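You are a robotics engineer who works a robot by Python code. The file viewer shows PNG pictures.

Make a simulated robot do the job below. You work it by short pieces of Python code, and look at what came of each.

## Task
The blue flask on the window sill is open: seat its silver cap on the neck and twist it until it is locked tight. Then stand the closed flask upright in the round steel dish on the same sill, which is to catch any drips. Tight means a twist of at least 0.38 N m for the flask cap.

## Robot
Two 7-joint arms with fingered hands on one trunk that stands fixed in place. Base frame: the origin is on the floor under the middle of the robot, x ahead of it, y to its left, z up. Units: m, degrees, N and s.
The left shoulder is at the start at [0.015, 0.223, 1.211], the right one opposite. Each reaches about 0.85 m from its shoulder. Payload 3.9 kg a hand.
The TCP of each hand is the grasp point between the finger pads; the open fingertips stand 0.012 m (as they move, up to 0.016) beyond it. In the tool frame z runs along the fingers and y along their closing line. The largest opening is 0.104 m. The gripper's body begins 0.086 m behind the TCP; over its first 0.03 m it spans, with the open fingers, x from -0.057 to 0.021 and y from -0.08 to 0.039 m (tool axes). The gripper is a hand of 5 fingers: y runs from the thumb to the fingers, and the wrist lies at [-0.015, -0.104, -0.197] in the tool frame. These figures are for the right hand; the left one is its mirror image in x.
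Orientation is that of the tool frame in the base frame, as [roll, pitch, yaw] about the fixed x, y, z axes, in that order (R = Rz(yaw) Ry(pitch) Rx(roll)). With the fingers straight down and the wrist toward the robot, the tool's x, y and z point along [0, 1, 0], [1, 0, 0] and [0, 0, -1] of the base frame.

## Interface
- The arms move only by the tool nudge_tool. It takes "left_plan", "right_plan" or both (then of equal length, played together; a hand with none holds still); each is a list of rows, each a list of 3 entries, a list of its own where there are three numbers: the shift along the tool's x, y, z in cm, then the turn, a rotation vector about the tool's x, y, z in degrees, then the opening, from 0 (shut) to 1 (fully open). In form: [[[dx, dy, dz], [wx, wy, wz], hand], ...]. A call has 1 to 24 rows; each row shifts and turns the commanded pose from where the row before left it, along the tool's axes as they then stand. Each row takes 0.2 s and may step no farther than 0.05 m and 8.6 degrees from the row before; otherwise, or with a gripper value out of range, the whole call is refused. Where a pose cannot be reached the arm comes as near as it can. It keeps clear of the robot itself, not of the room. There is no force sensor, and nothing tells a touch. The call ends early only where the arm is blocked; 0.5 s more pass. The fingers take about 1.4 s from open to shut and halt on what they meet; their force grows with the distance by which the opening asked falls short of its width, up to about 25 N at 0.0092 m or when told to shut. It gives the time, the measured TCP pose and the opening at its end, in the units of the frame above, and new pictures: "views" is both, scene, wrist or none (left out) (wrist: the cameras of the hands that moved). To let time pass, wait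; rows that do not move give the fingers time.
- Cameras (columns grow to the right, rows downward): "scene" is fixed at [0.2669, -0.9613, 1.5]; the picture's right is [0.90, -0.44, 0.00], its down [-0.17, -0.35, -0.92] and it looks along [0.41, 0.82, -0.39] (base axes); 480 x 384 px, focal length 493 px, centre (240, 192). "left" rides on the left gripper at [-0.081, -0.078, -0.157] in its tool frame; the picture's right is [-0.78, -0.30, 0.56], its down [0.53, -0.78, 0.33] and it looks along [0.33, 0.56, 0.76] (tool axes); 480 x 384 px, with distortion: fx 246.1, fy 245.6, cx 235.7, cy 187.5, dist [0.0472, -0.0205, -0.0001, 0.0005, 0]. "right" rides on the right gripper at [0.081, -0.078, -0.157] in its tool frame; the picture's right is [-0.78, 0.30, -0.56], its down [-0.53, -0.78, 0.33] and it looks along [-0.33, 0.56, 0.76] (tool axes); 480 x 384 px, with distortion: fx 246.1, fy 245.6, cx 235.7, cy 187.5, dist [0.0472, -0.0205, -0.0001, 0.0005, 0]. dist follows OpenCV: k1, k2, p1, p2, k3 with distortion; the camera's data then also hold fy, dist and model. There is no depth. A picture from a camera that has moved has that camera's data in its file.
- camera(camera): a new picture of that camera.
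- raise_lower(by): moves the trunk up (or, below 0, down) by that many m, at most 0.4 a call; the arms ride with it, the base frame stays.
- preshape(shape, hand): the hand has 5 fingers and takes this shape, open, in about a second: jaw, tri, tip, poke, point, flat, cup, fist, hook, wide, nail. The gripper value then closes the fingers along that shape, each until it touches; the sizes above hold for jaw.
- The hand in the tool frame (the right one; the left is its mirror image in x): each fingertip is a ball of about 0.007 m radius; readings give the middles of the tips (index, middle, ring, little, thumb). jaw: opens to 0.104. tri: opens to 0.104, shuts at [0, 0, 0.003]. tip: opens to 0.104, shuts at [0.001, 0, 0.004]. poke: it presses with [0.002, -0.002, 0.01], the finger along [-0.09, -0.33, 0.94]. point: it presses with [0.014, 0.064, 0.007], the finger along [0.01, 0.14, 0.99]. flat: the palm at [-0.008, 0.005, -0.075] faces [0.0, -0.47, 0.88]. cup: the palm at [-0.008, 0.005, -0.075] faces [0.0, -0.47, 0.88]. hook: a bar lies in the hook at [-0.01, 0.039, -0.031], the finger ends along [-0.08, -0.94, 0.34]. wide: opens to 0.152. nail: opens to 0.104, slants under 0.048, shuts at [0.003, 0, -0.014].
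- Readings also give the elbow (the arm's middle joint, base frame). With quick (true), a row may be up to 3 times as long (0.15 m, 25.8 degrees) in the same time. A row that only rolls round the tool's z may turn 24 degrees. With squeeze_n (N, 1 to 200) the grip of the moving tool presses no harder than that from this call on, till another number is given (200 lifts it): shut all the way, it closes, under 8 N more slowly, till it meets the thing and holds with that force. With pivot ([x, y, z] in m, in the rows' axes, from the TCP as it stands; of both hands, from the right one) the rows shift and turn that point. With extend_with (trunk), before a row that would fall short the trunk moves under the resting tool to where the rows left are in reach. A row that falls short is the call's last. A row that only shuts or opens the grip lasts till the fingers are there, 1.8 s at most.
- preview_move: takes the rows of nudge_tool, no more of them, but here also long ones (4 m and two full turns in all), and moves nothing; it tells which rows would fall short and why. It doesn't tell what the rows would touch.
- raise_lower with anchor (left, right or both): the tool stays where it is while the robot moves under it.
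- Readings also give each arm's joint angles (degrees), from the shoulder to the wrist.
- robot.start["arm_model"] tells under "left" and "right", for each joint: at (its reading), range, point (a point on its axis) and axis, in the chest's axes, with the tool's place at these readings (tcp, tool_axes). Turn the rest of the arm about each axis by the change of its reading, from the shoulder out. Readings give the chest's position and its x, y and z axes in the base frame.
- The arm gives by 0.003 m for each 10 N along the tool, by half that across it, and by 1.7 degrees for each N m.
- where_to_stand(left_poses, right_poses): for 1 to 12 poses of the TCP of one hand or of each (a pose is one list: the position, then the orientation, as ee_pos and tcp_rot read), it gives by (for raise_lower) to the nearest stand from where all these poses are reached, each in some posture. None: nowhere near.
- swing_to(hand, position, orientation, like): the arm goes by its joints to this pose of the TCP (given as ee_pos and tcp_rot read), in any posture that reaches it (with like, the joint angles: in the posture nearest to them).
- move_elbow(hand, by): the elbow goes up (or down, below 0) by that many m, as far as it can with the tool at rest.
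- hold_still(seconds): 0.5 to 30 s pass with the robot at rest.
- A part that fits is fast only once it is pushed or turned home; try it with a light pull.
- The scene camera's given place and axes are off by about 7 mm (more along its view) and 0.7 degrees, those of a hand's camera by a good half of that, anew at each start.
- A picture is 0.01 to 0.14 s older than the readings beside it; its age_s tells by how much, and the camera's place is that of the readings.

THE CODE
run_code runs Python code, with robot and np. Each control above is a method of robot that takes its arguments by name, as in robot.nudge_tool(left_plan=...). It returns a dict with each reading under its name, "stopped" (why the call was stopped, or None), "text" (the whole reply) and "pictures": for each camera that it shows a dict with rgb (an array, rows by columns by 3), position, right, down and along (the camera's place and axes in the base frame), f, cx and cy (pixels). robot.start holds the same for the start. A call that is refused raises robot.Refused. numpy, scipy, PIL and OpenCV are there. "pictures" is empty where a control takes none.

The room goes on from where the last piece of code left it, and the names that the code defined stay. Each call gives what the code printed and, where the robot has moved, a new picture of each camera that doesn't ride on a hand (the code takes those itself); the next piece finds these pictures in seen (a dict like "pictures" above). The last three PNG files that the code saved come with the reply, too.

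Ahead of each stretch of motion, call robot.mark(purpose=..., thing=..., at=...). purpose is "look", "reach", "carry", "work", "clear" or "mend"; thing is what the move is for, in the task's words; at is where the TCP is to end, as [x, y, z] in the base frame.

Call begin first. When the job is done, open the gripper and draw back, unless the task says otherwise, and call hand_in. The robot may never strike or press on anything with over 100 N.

Request:
begin()

```text
The code runs in /workdir/runs/start0.
clock: 0.0
left_ee_pos: [0.4329, 0.0622, 1.3285]
left_tcp_rot: [-180.0, -0.1, 90.0]
left_width: 0.1036
left_shape: jaw
left_fingertips: [[-0.0056, 0.0586, 0.0028], [0.0112, 0.059, 0.0036], [0.0277, 0.0602, -0.0003], [0.043, 0.057, -0.0188], [-0.0002, -0.0595, 0.0013]]
left_joint angles: [124.0, 24.2, -72.8, 92.1, 86.8, -105.6, 67.0]
left_elbow: [0.2683, 0.3397, 1.3817]
right_ee_pos: [0.4649, -0.2958, 1.2926]
right_tcp_rot: [-179.8, -0.2, 90.0]
right_width: 0.1034
right_shape: jaw
right_fingertips: [[0.006, 0.0582, 0.0023], [-0.0113, 0.0589, 0.0048], [-0.028, 0.059, 0.0001], [-0.0438, 0.0569, -0.0187], [0.0001, -0.059, 0.0012]]
right_joint angles: [117.4, 55.4, -72.0, 95.8, -95.1, 99.7, -140.9]
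right_elbow: [0.1924, -0.4828, 1.3085]
trunk travel left (down, up): [-0.325, 0.066]
chest position: [-0.023, -0.0018, 1.2104]
chest axes: [[0.9998, 0.0, -0.0185], [0.0, 1.0, 0.0011], [0.0185, -0.0011, 0.9998]]
at 0 s; pictures: scene
```

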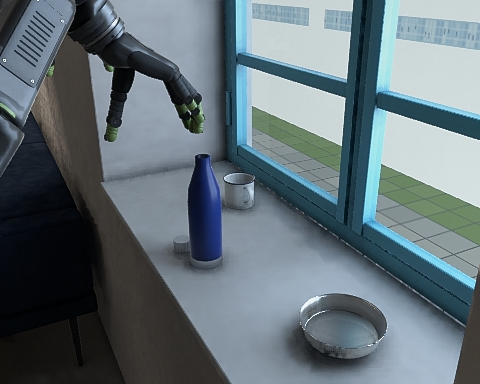

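```python
from PIL import Image
import cv2
print(robot.start.keys())
print(robot.start["arm_model"])
P={}
for c in ["scene","left","right"]:
    r=robot.camera(camera=c)
    p=r["pictures"][c]; P[c]=p
    print(c,{k:v for k,v in p.items() if k!="rgb"})
    Image.fromarray(p["rgb"]).resize((1200,960),Image.BICUBIC).save(f"{c}0.png")
print(r["text"])
```

```text
dict_keys(['stopped', 'text', 'clock', 'left_ee_pos', 'left_tcp_rot', 'left_width', 'left_shape', 'left_fingertips', 'left_joint angles', 'left_elbow', 'right_ee_pos', 'right_tcp_rot', 'right_width', 'right_shape', 'right_fingertips', 'right_joint angles', 'right_elbow', 'trunk travel left (down, up)', 'chest position', 'chest axes', 'pictures', 'arm_model'])
{'left': {'at': [123.98, 24.2, -72.84, 92.15, 86.8, -105.61, 66.97], 'range': [[-66.0, 170.0], [-23.0, 147.0], [-147.0, 147.0], [2.0, 144.0], [-164.0, 164.0], [-115.0, 115.0], [-172.0, 172.0]], 'point': [[0.0387, 0.1548, 0.0004], [0.0387, 0.2244, 0.0004], [0.113, 0.2647, 0.0505], [0.2895, 0.3414, 0.1768], [0.3174, 0.2632, 0.2304], [0.3443, 0.0811, 0.322], [0.3782, 0.081, 0.2787]], 'axis': [[0.0, -1.0, 0.0011], [-0.5598, 0.0009, 0.8286], [-0.7558, -0.4105, -0.5102], [0.6351, -0.2699, -0.7238], [-0.1309, 0.8858, -0.4452], [-0.7246, -0.392, -0.5669], [-0.6165, 0.0009, 0.7874]], 'slides': [False, False, False, False, False, False, False], 'tcp': [0.4524, 0.0658, 0.1267], 'tool_axes': [[-0.0001, 1.0, -0.0012], [0.9998, 0.0001, 0.0185], [0.0185, -0.0012, -0.9998]]}, 'right': {'at': [117.4, 55.36, -72.05, 95.84, -95.09, 99.74, -140.88], 'range': [[-66.0, 170.0], [-23.0, 147.0], [-147.0, 147.0], [2.0, 144.0], [-164.0, 164.0], [-115.0, 115.0], [-172.0, 172.0]], 'point': [[0.0387, -0.1522, 0.0008], [0.0387, -0.2217, 0.0008], [0.0882, -0.3026, 0.0267], [0.2149, -0.4804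, 0.0997], [0.2743, -0.4354, 0.1646], [0.3767, -0.3075, 0.2888], [0.4106, -0.3075, 0.2454]], 'axis': [[0.0, -1.0, 0.0011], [0.4611, -0.001, -0.8874], [0.5043, -0.8225, 0.2629], [-0.6637, -0.1744, 0.7274], [0.4982, 0.6223, 0.6038], [-0.4968, 0.7756, -0.3894], [0.616, -0.0008, -0.7877]], 'slides': [False, False, False, False, False, False, False], 'tcp': [0.4847, -0.2927, 0.0934], 'tool_axes': [[0.0002, 1.0, -0.001], [0.9998, -0.0001, 0.0179], [0.0179, -0.001, -0.9998]]}}
scene {'position': array([ 0.2669, -0.9613,  1.5   ]), 'right': array([ 0.8959, -0.4442,  0.    ]), 'down': array([-0.1736, -0.3502, -0.9205]), 'along': array([ 0.4089,  0.8247, -0.3908]), 'f': 493.2, 'cx': 240.0, 'cy': 192.0, 'age_s': 0.102}
left {'position': array([ 0.3548, -0.019 ,  1.4852]), 'right': array([-0.2947, -0.7757, -0.5581]), 'down': array([-0.7775,  0.5341, -0.3319]), 'along': array([ 0.5556,  0.3361, -0.7605]), 'f': 246.1, 'cx': 235.7, 'cy': 187.5, 'fy': 245.6, 'dist': array([ 0.0472, -0.0205, -0.0001,  0.0005,  0.    ]), 'model': 'radial', 'age_s': 0.076}
right {'position': array([ 0.387 , -0.2146,  1.4504]), 'right': array([ 0.2956, -0.7775,  0.5551]), 'down': array([-0.7778, -0.5331, -0.3327]), 'along': array([ 0.5546, -0.3335, -0.7623]), 'f': 246.1, 'cx': 235.7, 'cy': 187.5, 'fy': 245.6, 'dist': array([ 0.0472, -0.0205, -0.0001,  0.0005,  0.    ]), 'model': 'radial', 'age_s': 0.098}
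taken
at 0 s; pictures: scene0.png, left0.png, right0.png
```

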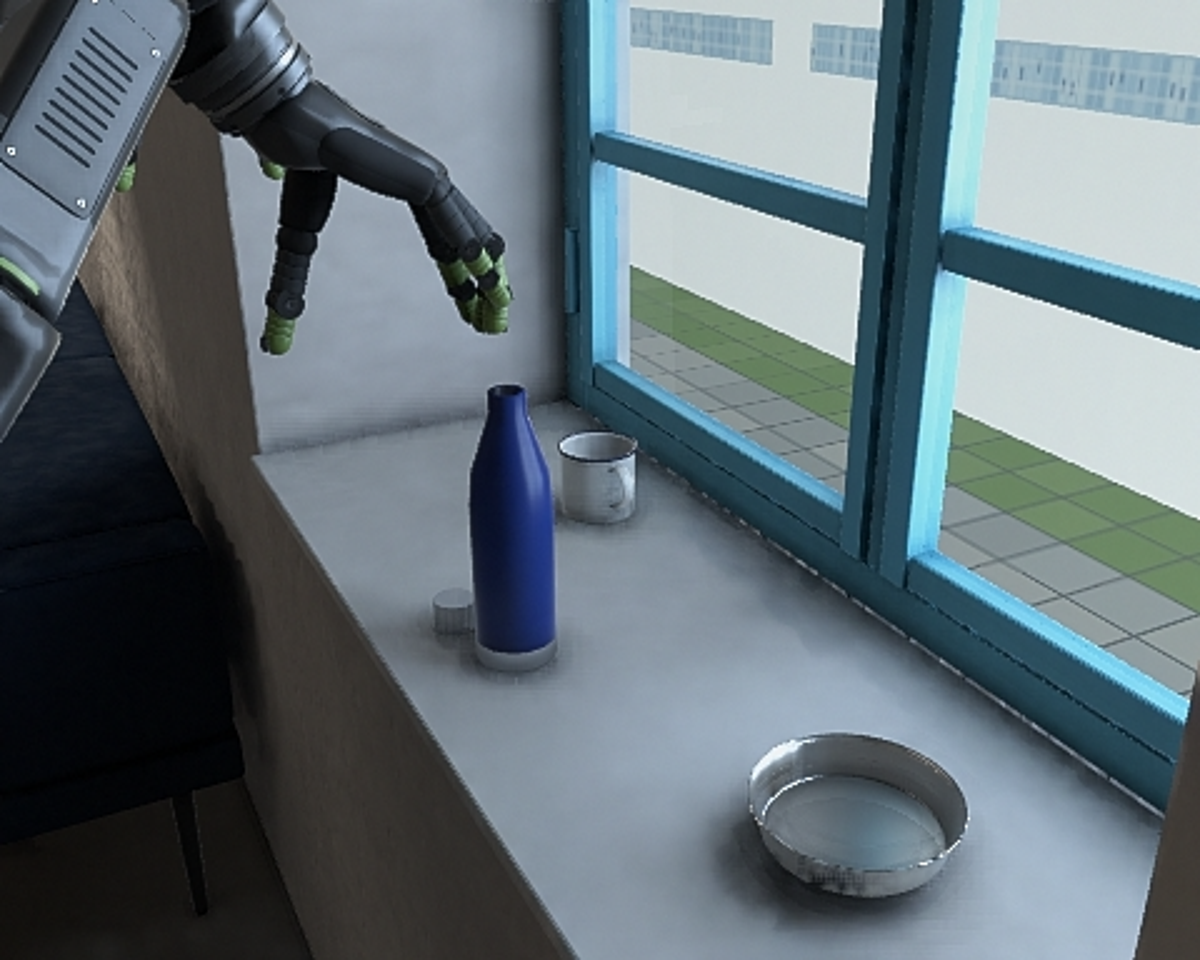

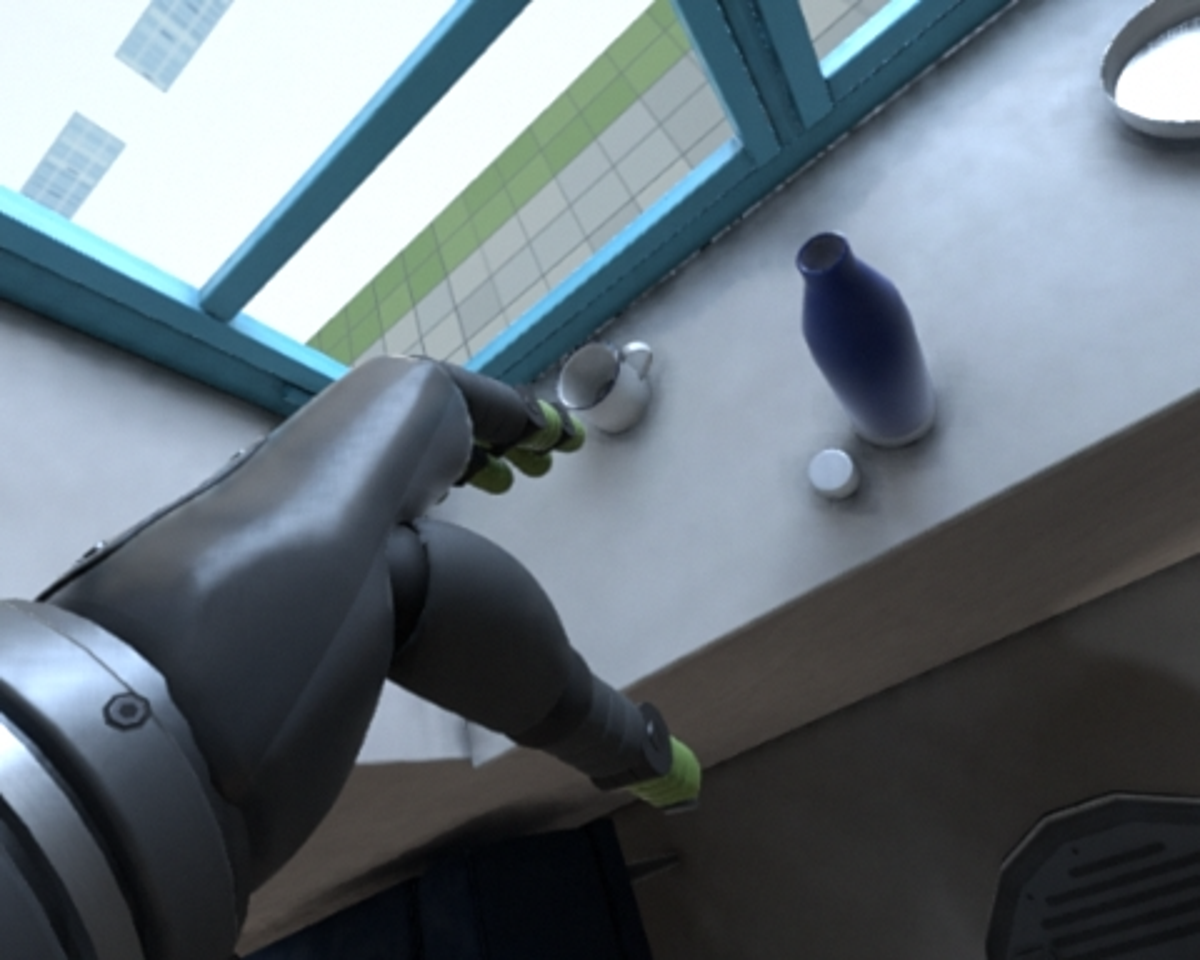

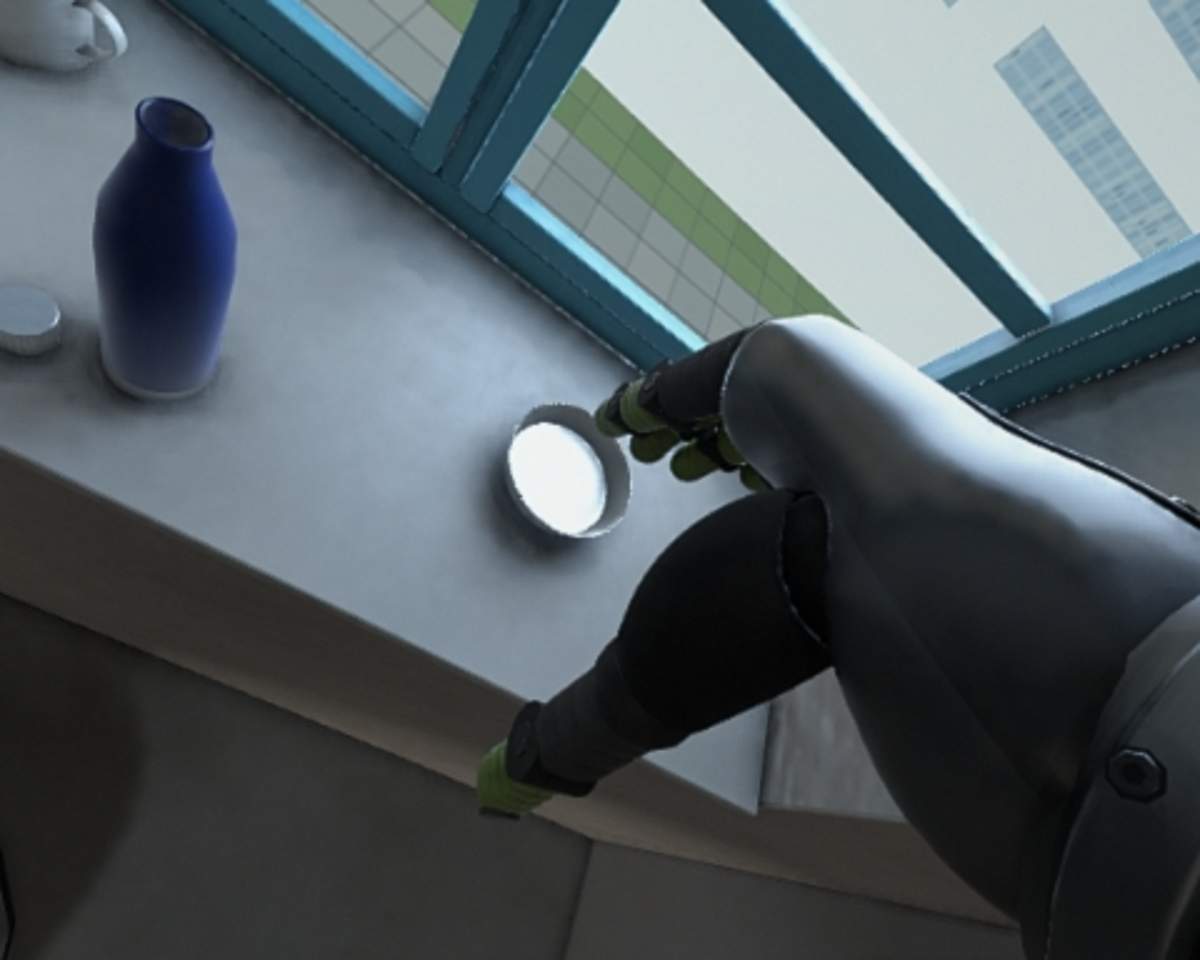

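```python
from scipy.spatial.transform import Rotation as Rot
from scipy.optimize import least_squares
np.set_printoptions(precision=4,suppress=True)
def ray(p,u,v):
    if 'dist' in p:
        K=np.array([[p['f'],0,p['cx']],[0,p['fy'],p['cy']],[0,0,1]])
        x,y=cv2.undistortPoints(np.array([[[u,v]]],float),K,np.array(p['dist'],float))[0,0]
    else:
        x=(u-p['cx'])/p['f']; y=(v-p['cy'])/p['f']
    d=x*np.array(p['right'])+y*np.array(p['down'])+np.array(p['along'])
    return np.array(p['position']),d/np.linalg.norm(d)
def proj(p,X):
    X=np.atleast_2d(X)-p['position']
    c=np.stack([X@p['right'],X@p['down'],X@p['along']],1)
    x=c[:,0]/c[:,2]; y=c[:,1]/c[:,2]
    if 'dist' in p:
        k1,k2,p1,p2,k3=p['dist']; r2=x*x+y*y
        s=1+k1*r2+k2*r2**2+k3*r2**3
        x,y=x*s+2*p1*x*y+p2*(r2+2*x*x), y*s+p1*(r2+2*y*y)+2*p2*x*y
        return np.stack([x*p['f']+p['cx'],y*p['fy']+p['cy']],1)
    return np.stack([x*p['f']+p['cx'],y*p['f']+p['cy']],1)
def tri(obs):
    A=np.zeros((3,3));b=np.zeros(3);L=[]
    for p,u,v in obs:
        o,d=ray(p,u,v);M=np.eye(3)-np.outer(d,d);A+=M;b+=M@o;L.append((o,M))
    X=np.linalg.solve(A,b)
    return X,[round(float(np.linalg.norm(M@(X-o))),4) for o,M in L]
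def onz(p,u,v,z):
    o,d=ray(p,u,v);return o+d*(z-o[2])/d[2]
from PIL import ImageDraw
def crop(p,box,s=8,name=None,pts=None,gain=1,step=10):
    x0,y0,x1,y1=box
    a=np.clip(p['rgb'].astype(float)*gain,0,255).astype(np.uint8)
    im=Image.fromarray(a).crop(box).resize(((x1-x0)*s,(y1-y0)*s),Image.BICUBIC)
    d=ImageDraw.Draw(im)
    for x in range((x0//step+1)*step,x1,step):
        d.line([((x-x0+.5)*s,0),((x-x0+.5)*s,8)],fill='yellow');d.text(((x-x0+.5)*s+2,8),str(x),fill='yellow')
    for y in range((y0//step+1)*step,y1,step):
        d.line([(0,(y-y0+.5)*s),(8,(y-y0+.5)*s)],fill='yellow');d.text((10,(y-y0+.5)*s-4),str(y),fill='yellow')
    if pts is not None:
        for u,v in pts:
            X=(u-x0+.5)*s;Y=(v-y0+.5)*s
            d.ellipse([X-1,Y-1,X+1,Y+1],fill='red')
    if name: im.save(name)
    return im
crop(P['scene'],(160,140,280,280),8,'a.png',gain=1.4)
crop(P['left'],(300,80,400,210),8,'b.png',gain=1.3)
crop(P['right'],(0,25,110,175),8,'c.png',gain=1.4)
f=lambda x,y:(x/2.5-.5,y/2.5-.5)
S,L,R=P['scene'],P['left'],P['right']
print('mouth',tri([(S,*f(506,390)),(L,*f(823,253)),(R,*f(174,124))]))
print('captop',tri([(S,*f(453,598)),(L,*f(831,470)),(R,*f(24,310))]))
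print('dish rim',tri([(S,*f(858,802)),(R,*f(570,471))]))
print('mug rim',tri([(S,*f(597,446)),(L,*f(588,376))]))
print('sill corner L',tri([(S,*f(254,457)),(L,*f(473,766))]))
```

```text
mouth (array([ 0.6195, -0.0724,  1.173 ]), [0.0033, 0.0025, 0.0028])
captop (array([ 0.5918, -0.0017,  0.9565]), [0.0015, 0.0023, 0.0025])
dish rim (array([ 0.7355, -0.4109,  0.9568]), [0.0043, 0.0043])
mug rim (array([0.8121, 0.1541, 1.0115]), [0.0036, 0.0036])
sill corner L (array([0.511 , 0.4731, 0.942 ]), [0.0043, 0.0043])
at 0 s; pictures: a.png, b.png, c.png
```

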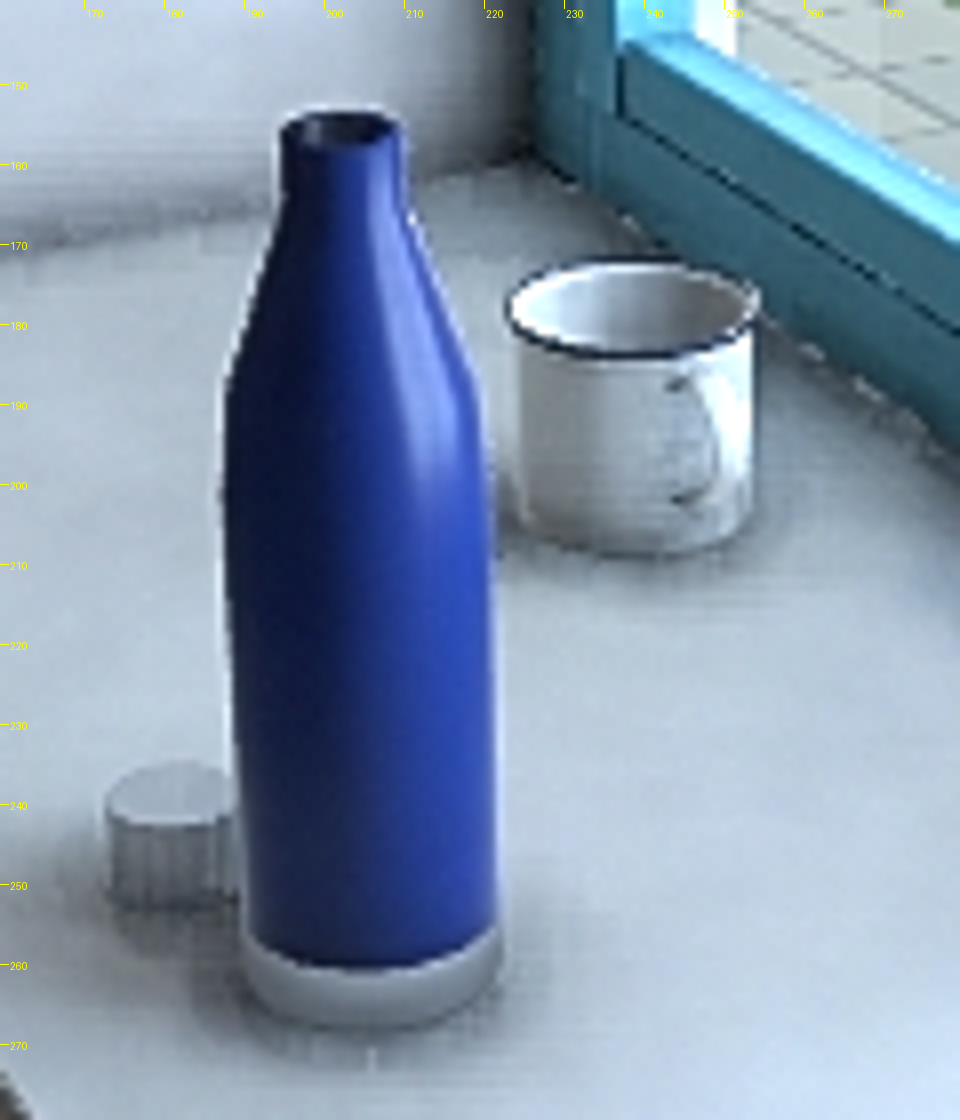

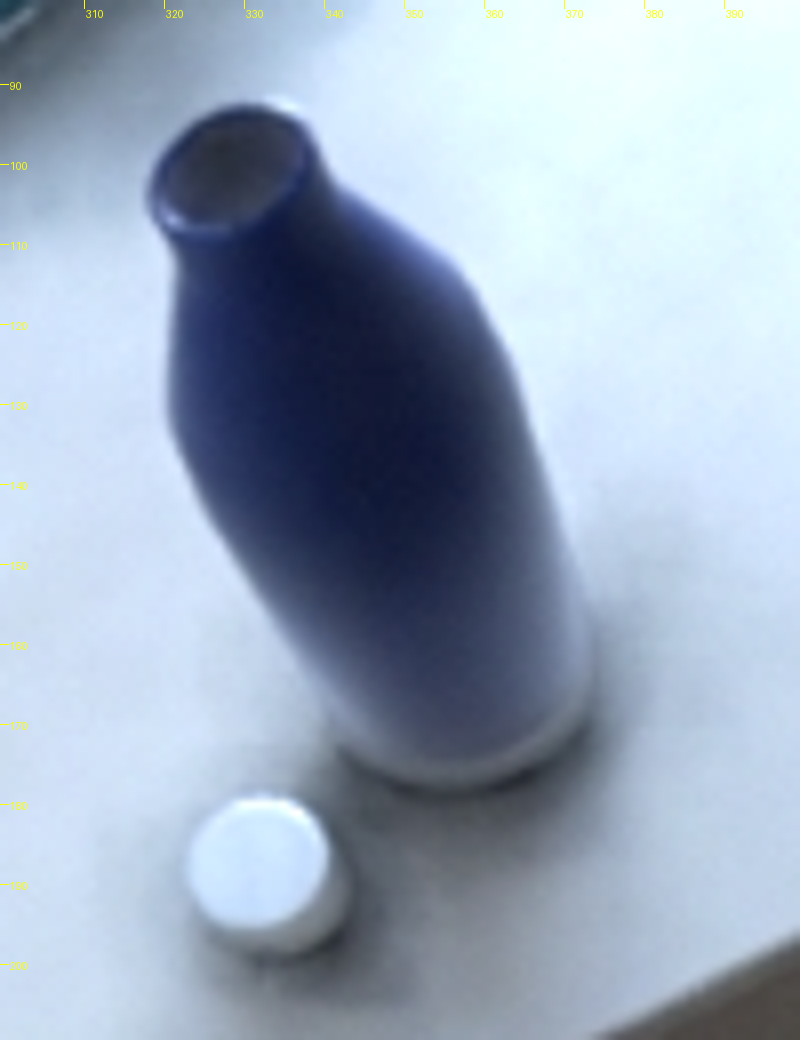

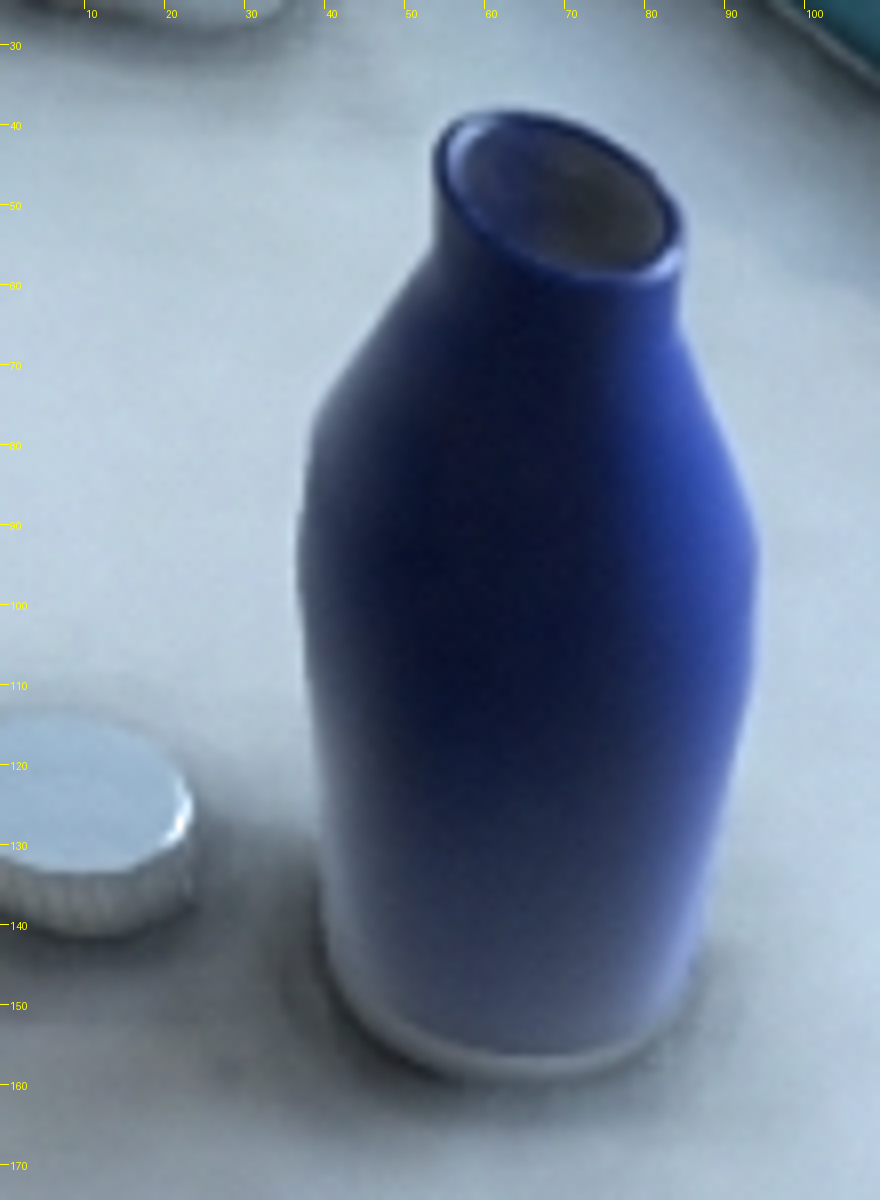

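```python
def cv(pts,x0,y0,s=8): return np.array(pts,float)/s-.5+[x0,y0]
def adj(p,d):
    # d: 3 position offsets, 3 rotvec (camera frame)
    M=np.stack([p['right'],p['down'],p['along']],1)
    U,_,Vt=np.linalg.svd(M);M=U@Vt
    q=dict(p);q['position']=np.array(p['position'])+M@d[:3]
    M2=M@Rot.from_rotvec(d[3:]).as_matrix()
    q['right'],q['down'],q['along']=M2.T
    return q
def rays(p,pts): return np.array([ray(p,u,v)[1] for u,v in pts])
def circ(c,r,n=np.array([0,0,1.]),N=180):
    n=n/np.linalg.norm(n);a=np.cross(n,[0,1,0.]);a/=np.linalg.norm(a);b=np.cross(n,a)
    t=np.linspace(0,2*np.pi,N+1)
    return np.array(c)+r*(np.outer(np.cos(t),a)+np.outer(np.sin(t),b))
def res_circ(p,pts,c,r,n=np.array([0,0,1.])):
    uv=proj(p,circ(c,r,n));A=uv[:-1];B=uv[1:];AB=B-A;cen=uv.mean(0)
    out=[]
    for q in pts:
        t=np.clip(((q-A)*AB).sum(1)/(AB*AB).sum(1),0,1);C=A+t[:,None]*AB
        d=np.linalg.norm(C-q,axis=1);i=d.argmin()
        out.append(d[i]*np.sign((q-C[i])@(C[i]-cen)))
    return np.array(out)
def res_cyl(p,pts,c,r,n=np.array([0,0,1.])):
    out=[]
    for u,v in pts:
        o,d=ray(p,u,v);m=np.cross(d,n);m/=np.linalg.norm(m)
        w=np.array(c)-o
        # range along the ray to closest approach
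        t=np.linalg.lstsq(np.stack([d,-n],1),w,rcond=None)[0][0]
        out.append((abs(w@m)-r)/t*p['f'])
    return np.array(out)
O={'S':dict(mouth=cv([(279,132),(405,128),(342,107),(342,153)],160,140),body=cv([(223,420),(226,560),(241,900),(488,420),(495,600),(500,900)],160,140),
  bot=cv([(300,1017),(375,1029),(450,1010)],160,140),ct=cv([(105,800),(180,761),(170,826)],160,140),cb=cv([(170,912),(125,903)],160,140)),
 'L':dict(mouth=cv([(148,195),(175,135),(250,102),(300,120),(318,155),(285,210),(200,241),(160,225)],300,80),body=cv([(240,560),(330,715),(520,370),(560,510),(593,650)],300,80),
  bot=cv([(370,770),(450,790),(530,772),(580,725)],300,80),ct=cv([(187,875),(215,812),(268,794),(320,820),(331,860),(305,912),(250,931),(205,915)],300,80),cb=cv([(270,955),(325,935),(350,885)],300,80)),
 'R':dict(mouth=cv([(433,160),(455,117),(510,108),(590,130),(660,180),(685,230),(665,275),(620,283),(540,270),(470,225)],0,25),body=cv([(297,560),(310,720),(325,920),(745,720),(700,950)],0,25),
  bot=cv([(370,1030),(450,1067),(540,1078),(620,1062),(675,1020)],0,25),ct=cv([(50,708),(130,725),(180,765),(193,808),(160,858),(90,872),(0,858)],0,25),cb=cv([(90,937),(160,922),(195,885),(20,920)],0,25))}
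C0={'S':S,'L':L,'R':R}
def F(x):
    fx,fy,zs,zm,rb,rn,cx,cy,hc,rc=x[:10];out=[]
    for i,k in enumerate('SLR'):
        d=x[10+6*i:16+6*i];p=adj(C0[k],d);o=O[k]
        out+= [res_circ(p,o['mouth'],[fx,fy,zm],rn),res_cyl(p,o['body'],[fx,fy,zs],rb),res_circ(p,o['bot'],[fx,fy,zs],rb-.001),res_circ(p,o['ct'],[cx,cy,zs+hc],rc),res_circ(p,o['cb'],[cx,cy,zs],rc)]
        sg=np.array([.004,.004,.006,.007,.007,.007])*(1 if k=='S' else .55)
        out.append(d/sg*.5)
    return np.concatenate(out)
x0=np.r_[.6195,-.0724,.93,1.173,.035,.016,.592,-.002,.027,.02,np.zeros(18)]
sol=least_squares(F,x0,x_scale=.01);print(sol.x[:10]);print(sol.x[10:].reshape(3,6));print(np.round(sol.fun,1))
X1=sol.x
crop(S,(285,280,400,370),8,'a.png',gain=1.3)
crop(R,(190,150,265,230),10,'b.png',gain=1.3)
crop(L,(425,0,480,70),10,'c.png',gain=1.)
```

```text
[ 0.6282 -0.0732  0.9156  1.1612  0.0353  0.0155  0.598  -0.0004  0.0265
  0.0199]
[[ 0.0004  0.0053  0.007  -0.0067  0.0049  0.0058]
 [-0.0019 -0.0003 -0.0061 -0.004   0.0031 -0.003 ]
 [-0.0002  0.0004  0.0034 -0.0006  0.0021  0.0015]]
[ 0.5  0.1  0.6  0.1 -0.5 -0.   0.2 -0.1  0.3  0.2 -0.4 -0.1 -0.4  0.1
 -0.2 -0.   0.6  0.7  0.   0.7  0.6 -0.5  0.3  0.4 -0.   0.2 -0.2 -0.7
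  0.4  0.3 -0.  -0.1 -0.7 -0.4  0.5  0.2 -0.8  0.4  0.1  0.4  0.1 -0.3
  0.2  0.5  0.2 -0.2  0.   0.1  0.1 -0.3 -0.8 -0.5 -0.4 -0.1 -0.9 -0.5
  0.4 -0.4  0.1  0.3 -0.2 -0.4 -0.2  0.1  0.3 -0.4 -0.2 -0.2 -0.2 -0.1
  0.   0.2  0.5  0.7 -0.4 -0.8 -0.3  0.6 -0.   0.1  0.  -0.   0.2 -0.3
  0.2  0.4  0.1 -0.5  0.3 -0.   0.1  0.5 -0.1  0.3  0.2]
at 0 s; pictures: a.png, b.png, c.png
```

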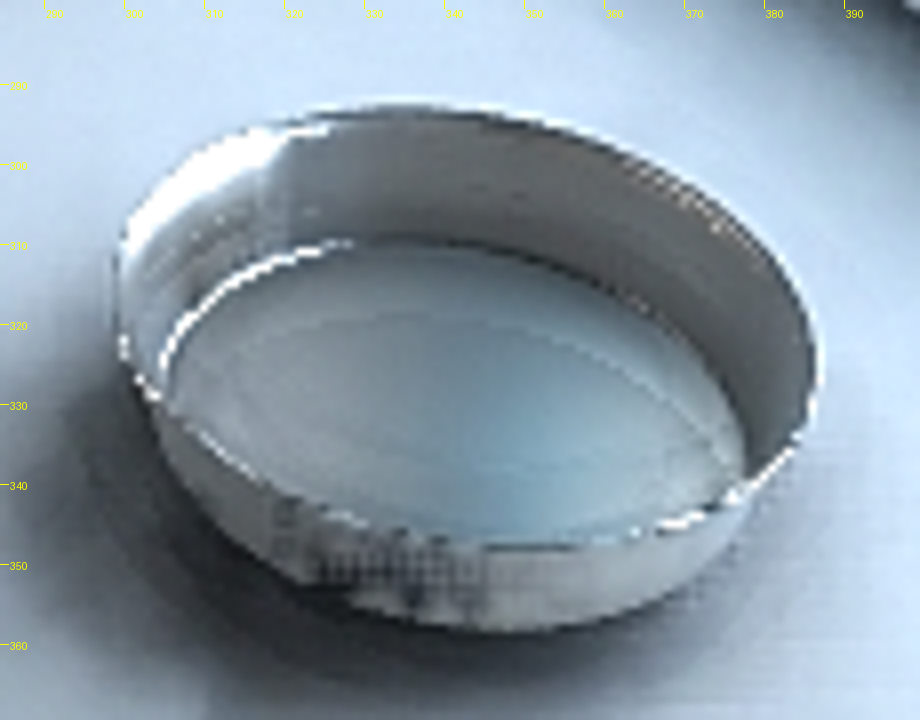

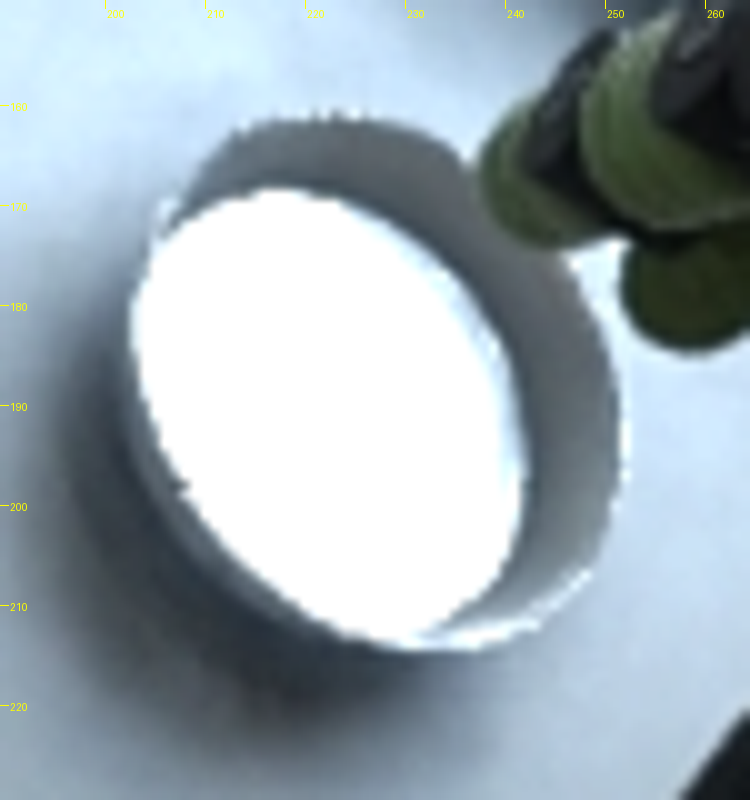

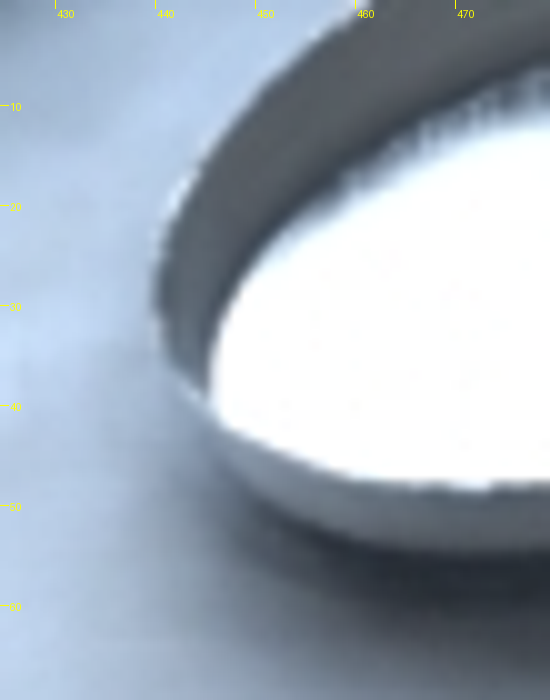

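```python
def RM(rpy): return Rot.from_euler('xyz',rpy,degrees=True).as_matrix()
st=robot.start
tipsR=np.array(st['right_ee_pos'])+np.array(st['right_fingertips'])@RM(st['right_tcp_rot']).T
tipsL=np.array(st['left_ee_pos'])+np.array(st['left_fingertips'])@RM(st['left_tcp_rot']).T
crop(S,(90,80,220,160),9,'a.png',pts=proj(S,tipsR),gain=1.6)
crop(R,(180,140,320,335),6,'b.png',pts=proj(R,tipsR),gain=2.5)
crop(L,(160,140,300,335),6,'c.png',pts=proj(L,tipsL),gain=1.8)
print(proj(S,tipsR),proj(R,tipsR),proj(L,tipsL))
```

```text
[[194.2064 134.433 ]
 [199.0159 139.0287]
 [203.3362 138.9533]
 [205.939  129.2172]
 [117.1775 145.0643]] [[246.4403 173.777 ]
 [259.107  184.4033]
 [275.4301 192.1111]
 [301.8804 196.5357]
 [205.1156 314.9402]] [[224.7456 173.1994]
 [211.3849 183.1633]
 [195.4415 190.1745]
 [169.7557 195.3035]
 [267.0935 315.4809]]
at 0 s; pictures: a.png, b.png, c.png
```

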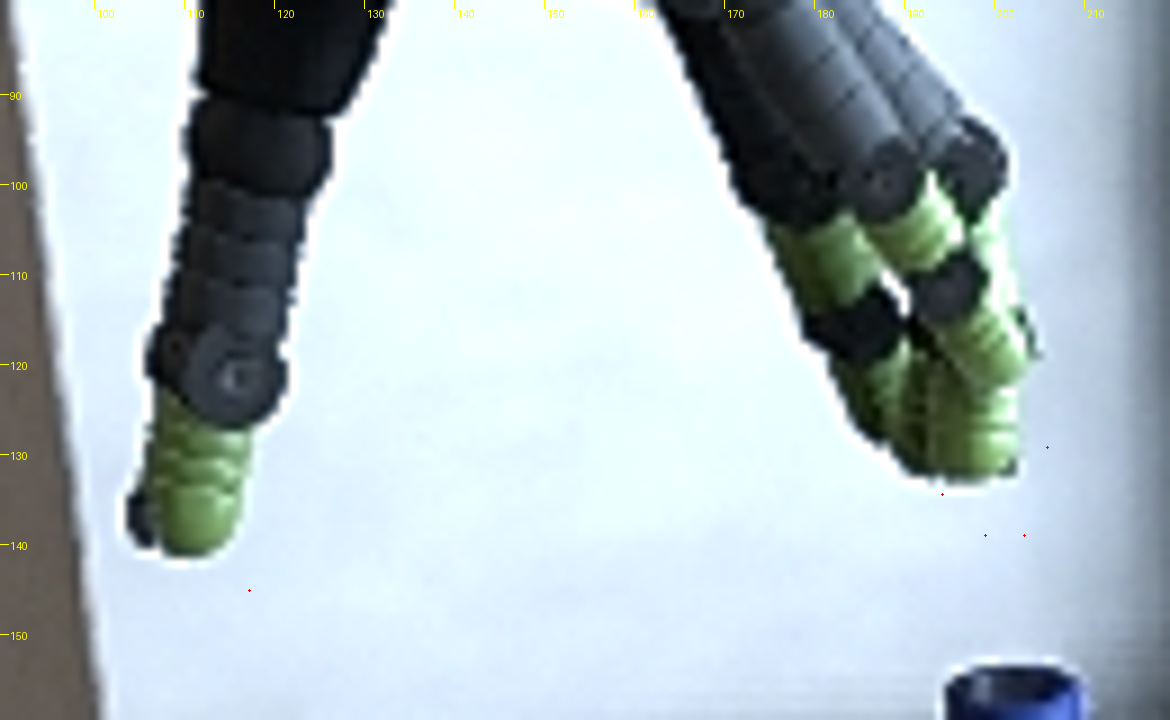

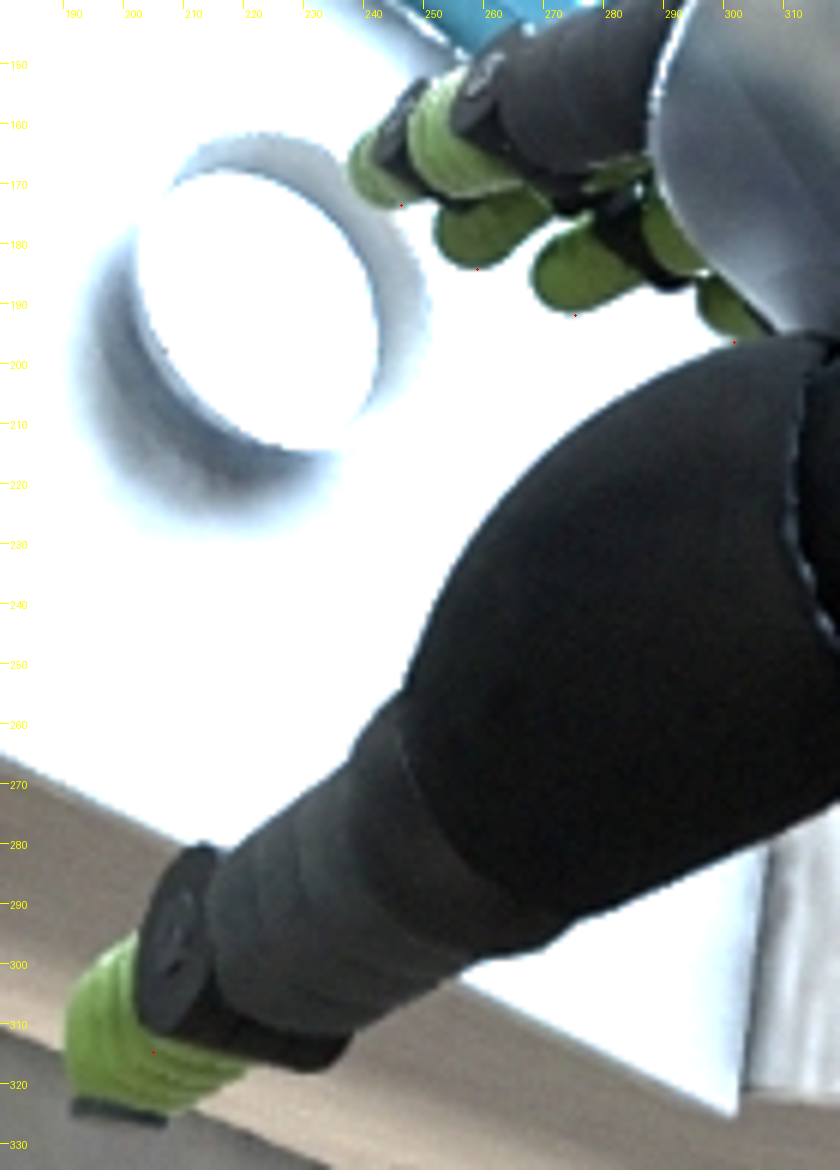

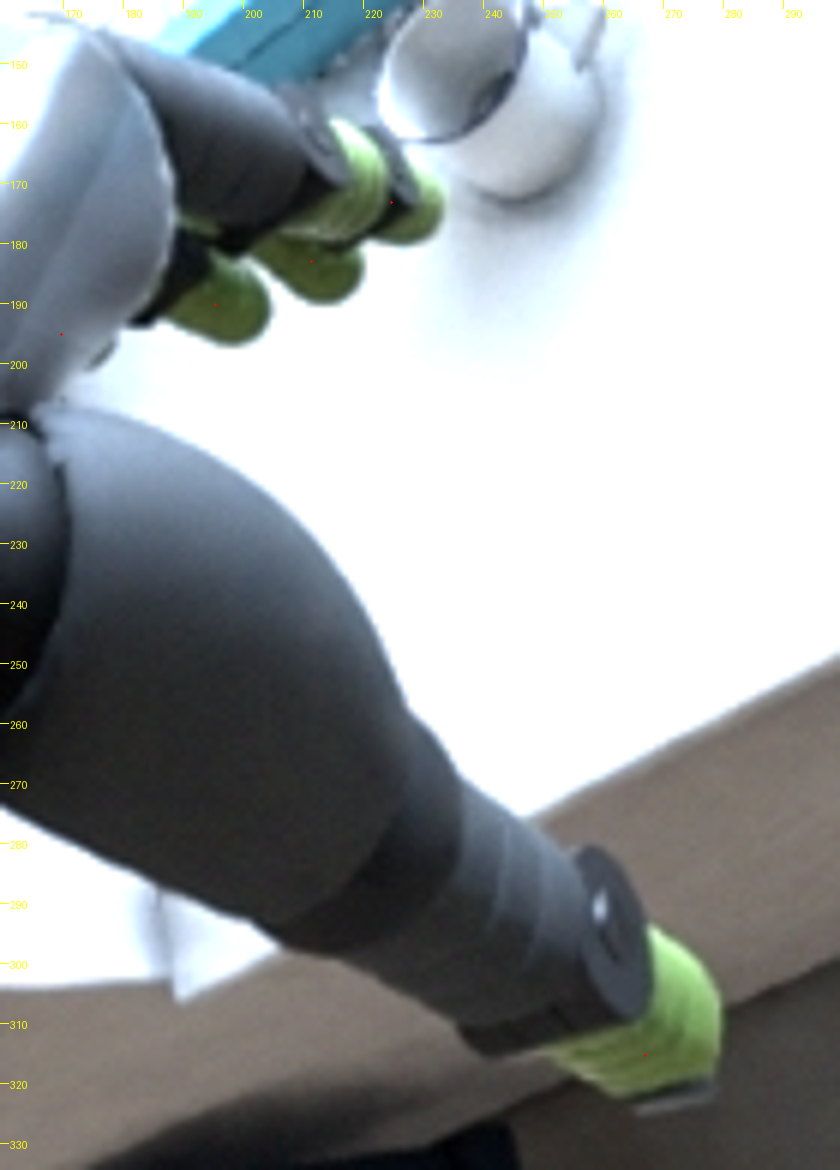

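```python
O['S']['rim']=cv([(116,295),(160,190),(280,120),(410,104),(560,125),(700,195),(795,285),(823,360),(790,450),(680,522),(540,548),(400,535),(260,480),(150,395)],285,280)
O['R']['rim']=cv([(240,132),(340,117),(430,135),(590,300),(623,420),(590,570),(450,648),(300,605),(185,490),(133,330)],190,150,10)
O['L']['rim']=cv([(350,5),(250,100),(180,195),(155,290),(175,370),(230,428),(350,475),(480,487)],425,0,10)
O['S']['dbot']=cv([(230,545),(350,605),(500,633),(640,605),(715,555)],285,280)
O['L']['dbot']=cv([(260,497),(360,542),(480,552)],425,0,10)
O['R']['dbot']=np.zeros((0,2))
jawR=np.array([[0.006, 0.0585, 0.003], [-0.011, 0.059, 0.004], [-0.028, 0.0595, 0], [-0.043, 0.057, -0.019], [0, -0.0595, 0.0016]])
tipsR=np.array(st['right_ee_pos'])+jawR@RM(st['right_tcp_rot']).T
tipsL=np.array(st['left_ee_pos'])+(jawR*[-1,1,1])@RM(st['left_tcp_rot']).T
TP={'S':(tipsR[[0,2,3,4]],np.array([(187.8,124.5),(197.8,128.6),(199.5,117.8),(111.5,136.6)])),
    'R':(tipsR[[0,1,2,4]],np.array([(244.2,167.8),(258.3,177.8),(274.8,184.8),(199.5,313.7)])),
    'L':(tipsL[[0,1,2,4]],np.array([(227,173.7),(213.7,183.7),(198,190.7),(270.3,311.5)]))}
# sill front edge points (2.5x pictures) and corners
E={'S':[f(254,457),f(400,683),f(575,955)],'L':[f(473,766),f(640,680),f(900,545),f(1195,392)],'R':[f(3,446),f(300,587),f(520,694),f(756,813)]}
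def res_line(p,pts,a,dv):
    return res_cyl(p,pts,a,0,dv)
def F2(x):
    fx,fy,zs,zm,rb,rn,cx,cy,hc,rc=x[:10];out=[]
    dx,dy,hd,rd,rdb,ex,ea,yl=x[28:36]
    for i,k in enumerate('SLR'):
        d=x[10+6*i:16+6*i];p=adj(C0[k],d);o=O[k]
        out+= [res_circ(p,o['mouth'],[fx,fy,zm],rn),res_cyl(p,o['body'],[fx,fy,zs],rb),res_circ(p,o['bot'],[fx,fy,zs],rb-.001),res_circ(p,o['ct'],[cx,cy,zs+hc],rc),res_circ(p,o['cb'],[cx,cy,zs],rc)]
        out+=[res_circ(p,o['rim'],[dx,dy,zs+hd],rd),res_circ(p,o['dbot'],[dx,dy,zs],rdb)]
        out.append((proj(p,TP[k][0])-TP[k][1]).ravel()*.4)
        dv=np.array([ea,1,0.]);dv/=np.linalg.norm(dv)
        uv=proj(p,np.array([ex,0,zs])+np.outer(np.linspace(-.7,.6,131),dv))
        for q in E[k]:
            j=np.linalg.norm(uv[:-1]-q,axis=1).argmin();t=uv[j+1]-uv[j];t/=np.linalg.norm(t);w=q-uv[j]
            out.append([.7*(t[0]*w[1]-t[1]*w[0])])
        if k in 'SL': out.append(.6*(proj(p,np.array([ex,0,zs])+dv*yl)[0]-E[k][0]))
        sg=np.array([.004,.004,.007,.007,.007,.007])*(1 if k=='S' else .6)
        out.append(d/sg*.5)
    return np.concatenate(out)
x0=np.r_[X1,.74,-.41,.03,.075,.065,.515,0,.48]
sol=least_squares(F2,x0,x_scale=.01);X2=sol.x;print(X2[:10]);print(X2[10:28].reshape(3,6));print(X2[28:]);print(np.round(sol.fun,1))
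cov=np.linalg.inv(sol.jac.T@sol.jac)*.25;print(np.sqrt(np.diag(cov)))
CAL={'scene':X2[10:16],'left':X2[16:22],'right':X2[22:28]}
```

```text
[ 0.6308 -0.0743  0.9088  1.1564  0.0359  0.0157  0.6001 -0.0004  0.0265
  0.0202]
[[ 0.0054  0.0101 -0.0017 -0.0071  0.0037  0.009 ]
 [-0.0027 -0.001  -0.005  -0.004   0.006   0.003 ]
 [ 0.0016  0.0043  0.0042  0.      0.0014  0.0057]]
[ 0.7416 -0.4204  0.0373  0.0753  0.0601  0.5204 -0.0004  0.5045]
[ 0.2  0.3  0.6  0.1 -0.8 -0.2  0.2 -0.1  0.2 -0.  -0.2  0.  -0.3  0.
 -0.3  0.1  0.8  0.8 -0.1 -0.3  0.4  0.5  0.5 -0.4 -0.1  0.4 -0.  -0.2
  0.1  0.4  0.1  0.7  0.7 -0.7 -0.7 -0.6  0.7  0.2  0.3 -0.1  0.1 -0.
  0.3 -0.3 -0.3  0.2 -0.2 -0.8 -0.2  0.   0.7  1.3 -0.1 -0.5  0.3  0.6
  0.   0.3 -0.2 -0.8  0.3  0.2 -0.1 -0.1 -0.8 -0.4  0.4  0.1 -0.9  0.6
  0.4  0.7  0.3 -0.3  0.1  0.4  0.1 -0.3 -0.   0.1  0.1 -0.3 -0.7 -0.5
  0.5 -0.2 -0.1 -0.2 -0.2 -0.1 -0.1 -0.   0.9 -0.1 -0.7 -0.  -0.1 -0.
 -0.1 -0.1  0.2 -0.5  0.   0.4 -0.4 -0.4 -0.   0.2  0.3 -0.6 -0.2 -0.6
 -0.5  0.7  0.4 -0.   0.3 -0.2 -0.4 -0.1  0.2  0.5 -0.3 -0.1 -0.3 -0.2
 -0.1  0.1  0.1  0.4  0.9 -0.3 -0.7 -0.3  0.4  0.1  0.2  0.  -0.1  0.2
 -0.3  0.2  0.4  0.1 -0.5  0.3 -0.4 -0.8 -0.1 -0.1 -0.   0.2 -0.1 -0.3
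  0.   0.3 -0.1  0.3 -0.2  0.5 -0.2  0.8  0.8 -0.5 -0.2  0.4  0.6  0.6
  0.3  0.9  0.5  0.   0.2  0.7]
[0.0012 0.0008 0.0025 0.0014 0.0003 0.0002 0.0013 0.001  0.0009 0.0003
 0.002  0.0021 0.0042 0.0026 0.0024 0.0022 0.0007 0.0008 0.0012 0.0025
 0.002  0.0018 0.0006 0.0008 0.0009 0.0027 0.0017 0.0019 0.0017 0.0016
 0.0009 0.0004 0.0008 0.0011 0.0023 0.004 ]
at 0 s; pictures: none, as the robot has not moved
```

```python
AM=robot.start['arm_model']
chestP=np.array(st['chest position']);chestA=np.array(st['chest axes']).T
def fk(h,q,cp=None,ca=None,allp=False):
    m=AM[h];cp=chestP if cp is None else cp;ca=chestA if ca is None else ca
    Rr=np.eye(3);t=np.zeros(3);pts=[]
    for i in range(7):
        a=np.array(m['axis'][i]);a=a/np.linalg.norm(a);p=np.array(m['point'][i])
        pts.append(cp+ca@(Rr@p+t))
        Ri=Rot.from_rotvec(a*np.radians(q[i]-m['at'][i])).as_matrix()
        t=Rr@(p-Ri@p)+t;Rr=Rr@Ri
    pos=cp+ca@(Rr@np.array(m['tcp'])+t);Ro=ca@Rr@np.array(m['tool_axes']).T
    return (pos,Ro,np.array(pts)) if allp else (pos,Ro)
for h in ['left','right']:
    p,Ro,pts=fk(h,st[h+'_joint angles'],allp=True);print(p,Rot.from_matrix(Ro).as_euler('xyz',degrees=True),pts[3],pts[5])
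def ik(h,pos,Ro,q0,cp=None,w=1e-4):
    rg=np.array(AM[h]['range']);lo=rg[:,0]+3;hi=rg[:,1]-3
    q0=np.clip(q0,lo+.01,hi-.01)
    def r(q):
        p,Rq=fk(h,q,cp)
        return np.r_[(p-pos)*10,Rot.from_matrix(Rq@Ro.T).as_rotvec(),w*(q-q0)*.1]
    s=least_squares(r,q0,bounds=(lo,hi),max_nfev=60)
    return s.x,np.linalg.norm(s.fun[:6])
def down(yaw): return RM([180,0,yaw])
for pos in [(.631,-.074),(.58,-.03),(.565,0.03)]:
  for dz in [0,.06]:
    cp=chestP+[0,0,dz];res={}
    for dirn in [1,-1]:
        q=np.array(st['left_joint angles'])
        for yaw in range(70,70+dirn*200,dirn*10):
            q,e=ik('left',np.array([*pos,1.15]),down(yaw),q,cp)
            if e>.01: break
            res[yaw]=q
    ks=sorted(res)
    print(pos,dz,(ks[0],ks[-1],np.round(res[ks[0]]),np.round(res[ks[-1]])) if ks else None)
```

```text
[0.4317 0.0638 1.3293] [179.9732   0.0928  90.0411] [0.2696 0.3394 1.3823] [0.3271 0.0791 1.5265]
[ 0.4635 -0.2949  1.2949] [179.963   -0.0779  89.9638] [ 0.1935 -0.4825  1.3055] [ 0.3588 -0.3101  1.4921]
(0.631, -0.074) 0 (30, 110, array([100.,  -8., -70.,  24.,  93., -73., -29.]), array([106., -16., -91.,  31.,  68., -85.,  66.]))
(0.631, -0.074) 0.06 (20, 120, array([ 95., -10., -69.,  17.,  97., -73., -45.]), array([101., -20., -94.,  27.,  64., -86.,  77.]))
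(0.58, -0.03) 0 (-10, 150, array([102., -11., -66.,   7., 107., -96., -75.]), array([ 107.,  -18.,  -93.,   32.,   69., -109.,  101.]))
(0.58, -0.03) 0.06 (-10, 150, array([ 93.,  -2., -68.,  28., 106., -89., -68.]), array([ 102.,  -15.,  -96.,   40.,   68., -107.,  108.]))
(0.565, 0.03) 0 (-20, 170, array([  99.,    2.,  -65.,   26.,  108., -103.,  -77.]), array([ 114.,  -12., -114.,   38.,   94., -112.,  119.]))
(0.565, 0.03) 0.06 (-30, 180, array([  95.,   -2.,  -69.,   17.,  109., -105.,  -93.]), array([ 107.,  -15., -117.,   32.,   97., -112.,  128.]))
at 0 s; pictures: none, as the robot has not moved
```

```python
def eul(Rm): return Rot.from_matrix(Rm).as_euler('xyz',degrees=True)
def side(az):
    z=np.array([np.cos(np.radians(az)),np.sin(np.radians(az)),0]);x=np.array([0,0,1.]);return np.stack([x,np.cross(z,x),z],1)
for yaw in [150,130,110,90,60,30,10,-10]:
    r=robot.where_to_stand(left_poses=[[.631,-.074,1.15,180,0,yaw]]);print(yaw,r['text'])
print(robot.where_to_stand(left_poses=[[.6,0,.925,180,0,100]])['text'])
for az in [20,35,50,65,80]:
    print(az,eul(side(az)),robot.where_to_stand(right_poses=[[.631,-.074,1.03,*eul(side(az))]])['text'],robot.where_to_stand(right_poses=[[.742,-.42,1.03,*eul(side(az))]])['text'])
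```

```text
150 by: None
130 by: None
110 by: None
90 by: None
60 by: 0.0
30 by: None
10 by: None
-10 by: None
by: -0.1
solution.py:74: UserWarning: Gimbal lock detected. Setting third angle to zero since it is not possible to uniquely determine all angles.
20 [-160.  -90.    0.] by: -0.1 by: -0.2
35 [-145.  -90.    0.] by: 0.0 by: -0.2
50 [-130.  -90.    0.] by: 0.0 by: -0.3
65 [-115.  -90.    0.] by: 0.0 by: -0.3
80 [-100.  -90.    0.] by: -0.1 by: None
at 0 s; pictures: scene
```

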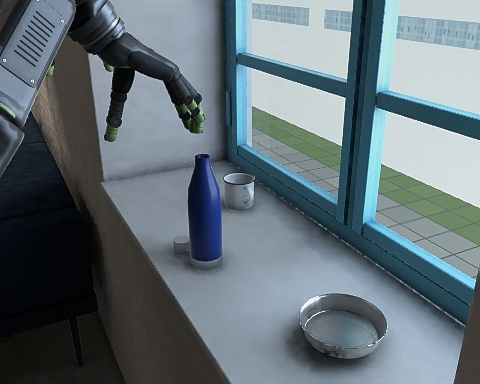

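```python
import warnings;warnings.filterwarnings('ignore')
for pos in [(.631,-.074),(.60,-.05),(.575,-.05),(.575,0),(.565,0.05),(.5,0)]:
    print(pos,[(yaw,robot.where_to_stand(left_poses=[[*pos,1.15,180,0,yaw]])['by']) for yaw in [170,150,130,110,90,60,30,10,-10,-30]])
print('cap',[(yaw,robot.where_to_stand(left_poses=[[.6,0,.925,180,0,yaw]])['by']) for yaw in [150,130,110,90,60,30]])
```

```text
(0.631, -0.074) [(170, None), (150, None), (130, None), (110, None), (90, None), (60, 0.0), (30, None), (10, None), (-10, None), (-30, None)]
(0.6, -0.05) [(170, None), (150, None), (130, None), (110, 0.0), (90, 0.0), (60, 0.0), (30, 0.0), (10, None), (-10, None), (-30, None)]
(0.575, -0.05) [(170, None), (150, None), (130, 0.0), (110, 0.0), (90, 0.0), (60, 0.0), (30, 0.0), (10, 0.0), (-10, None), (-30, None)]
(0.575, 0) [(170, None), (150, 0.0), (130, 0.0), (110, 0.0), (90, 0.0), (60, 0.0), (30, 0.0), (10, 0.0), (-10, None), (-30, None)]
(0.565, 0.05) [(170, None), (150, 0.0), (130, 0.0), (110, 0.0), (90, 0.0), (60, 0.0), (30, 0.0), (10, 0.0), (-10, None), (-30, None)]
(0.5, 0) [(170, 0.0), (150, 0.0), (130, 0.0), (110, 0.0), (90, 0.0), (60, 0.0), (30, 0.0), (10, 0.0), (-10, 0.0), (-30, 0.0)]
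cap [(150, -0.2), (130, -0.2), (110, -0.2), (90, -0.1), (60, -0.1), (30, -0.2)]
at 0 s; pictures: scene
```

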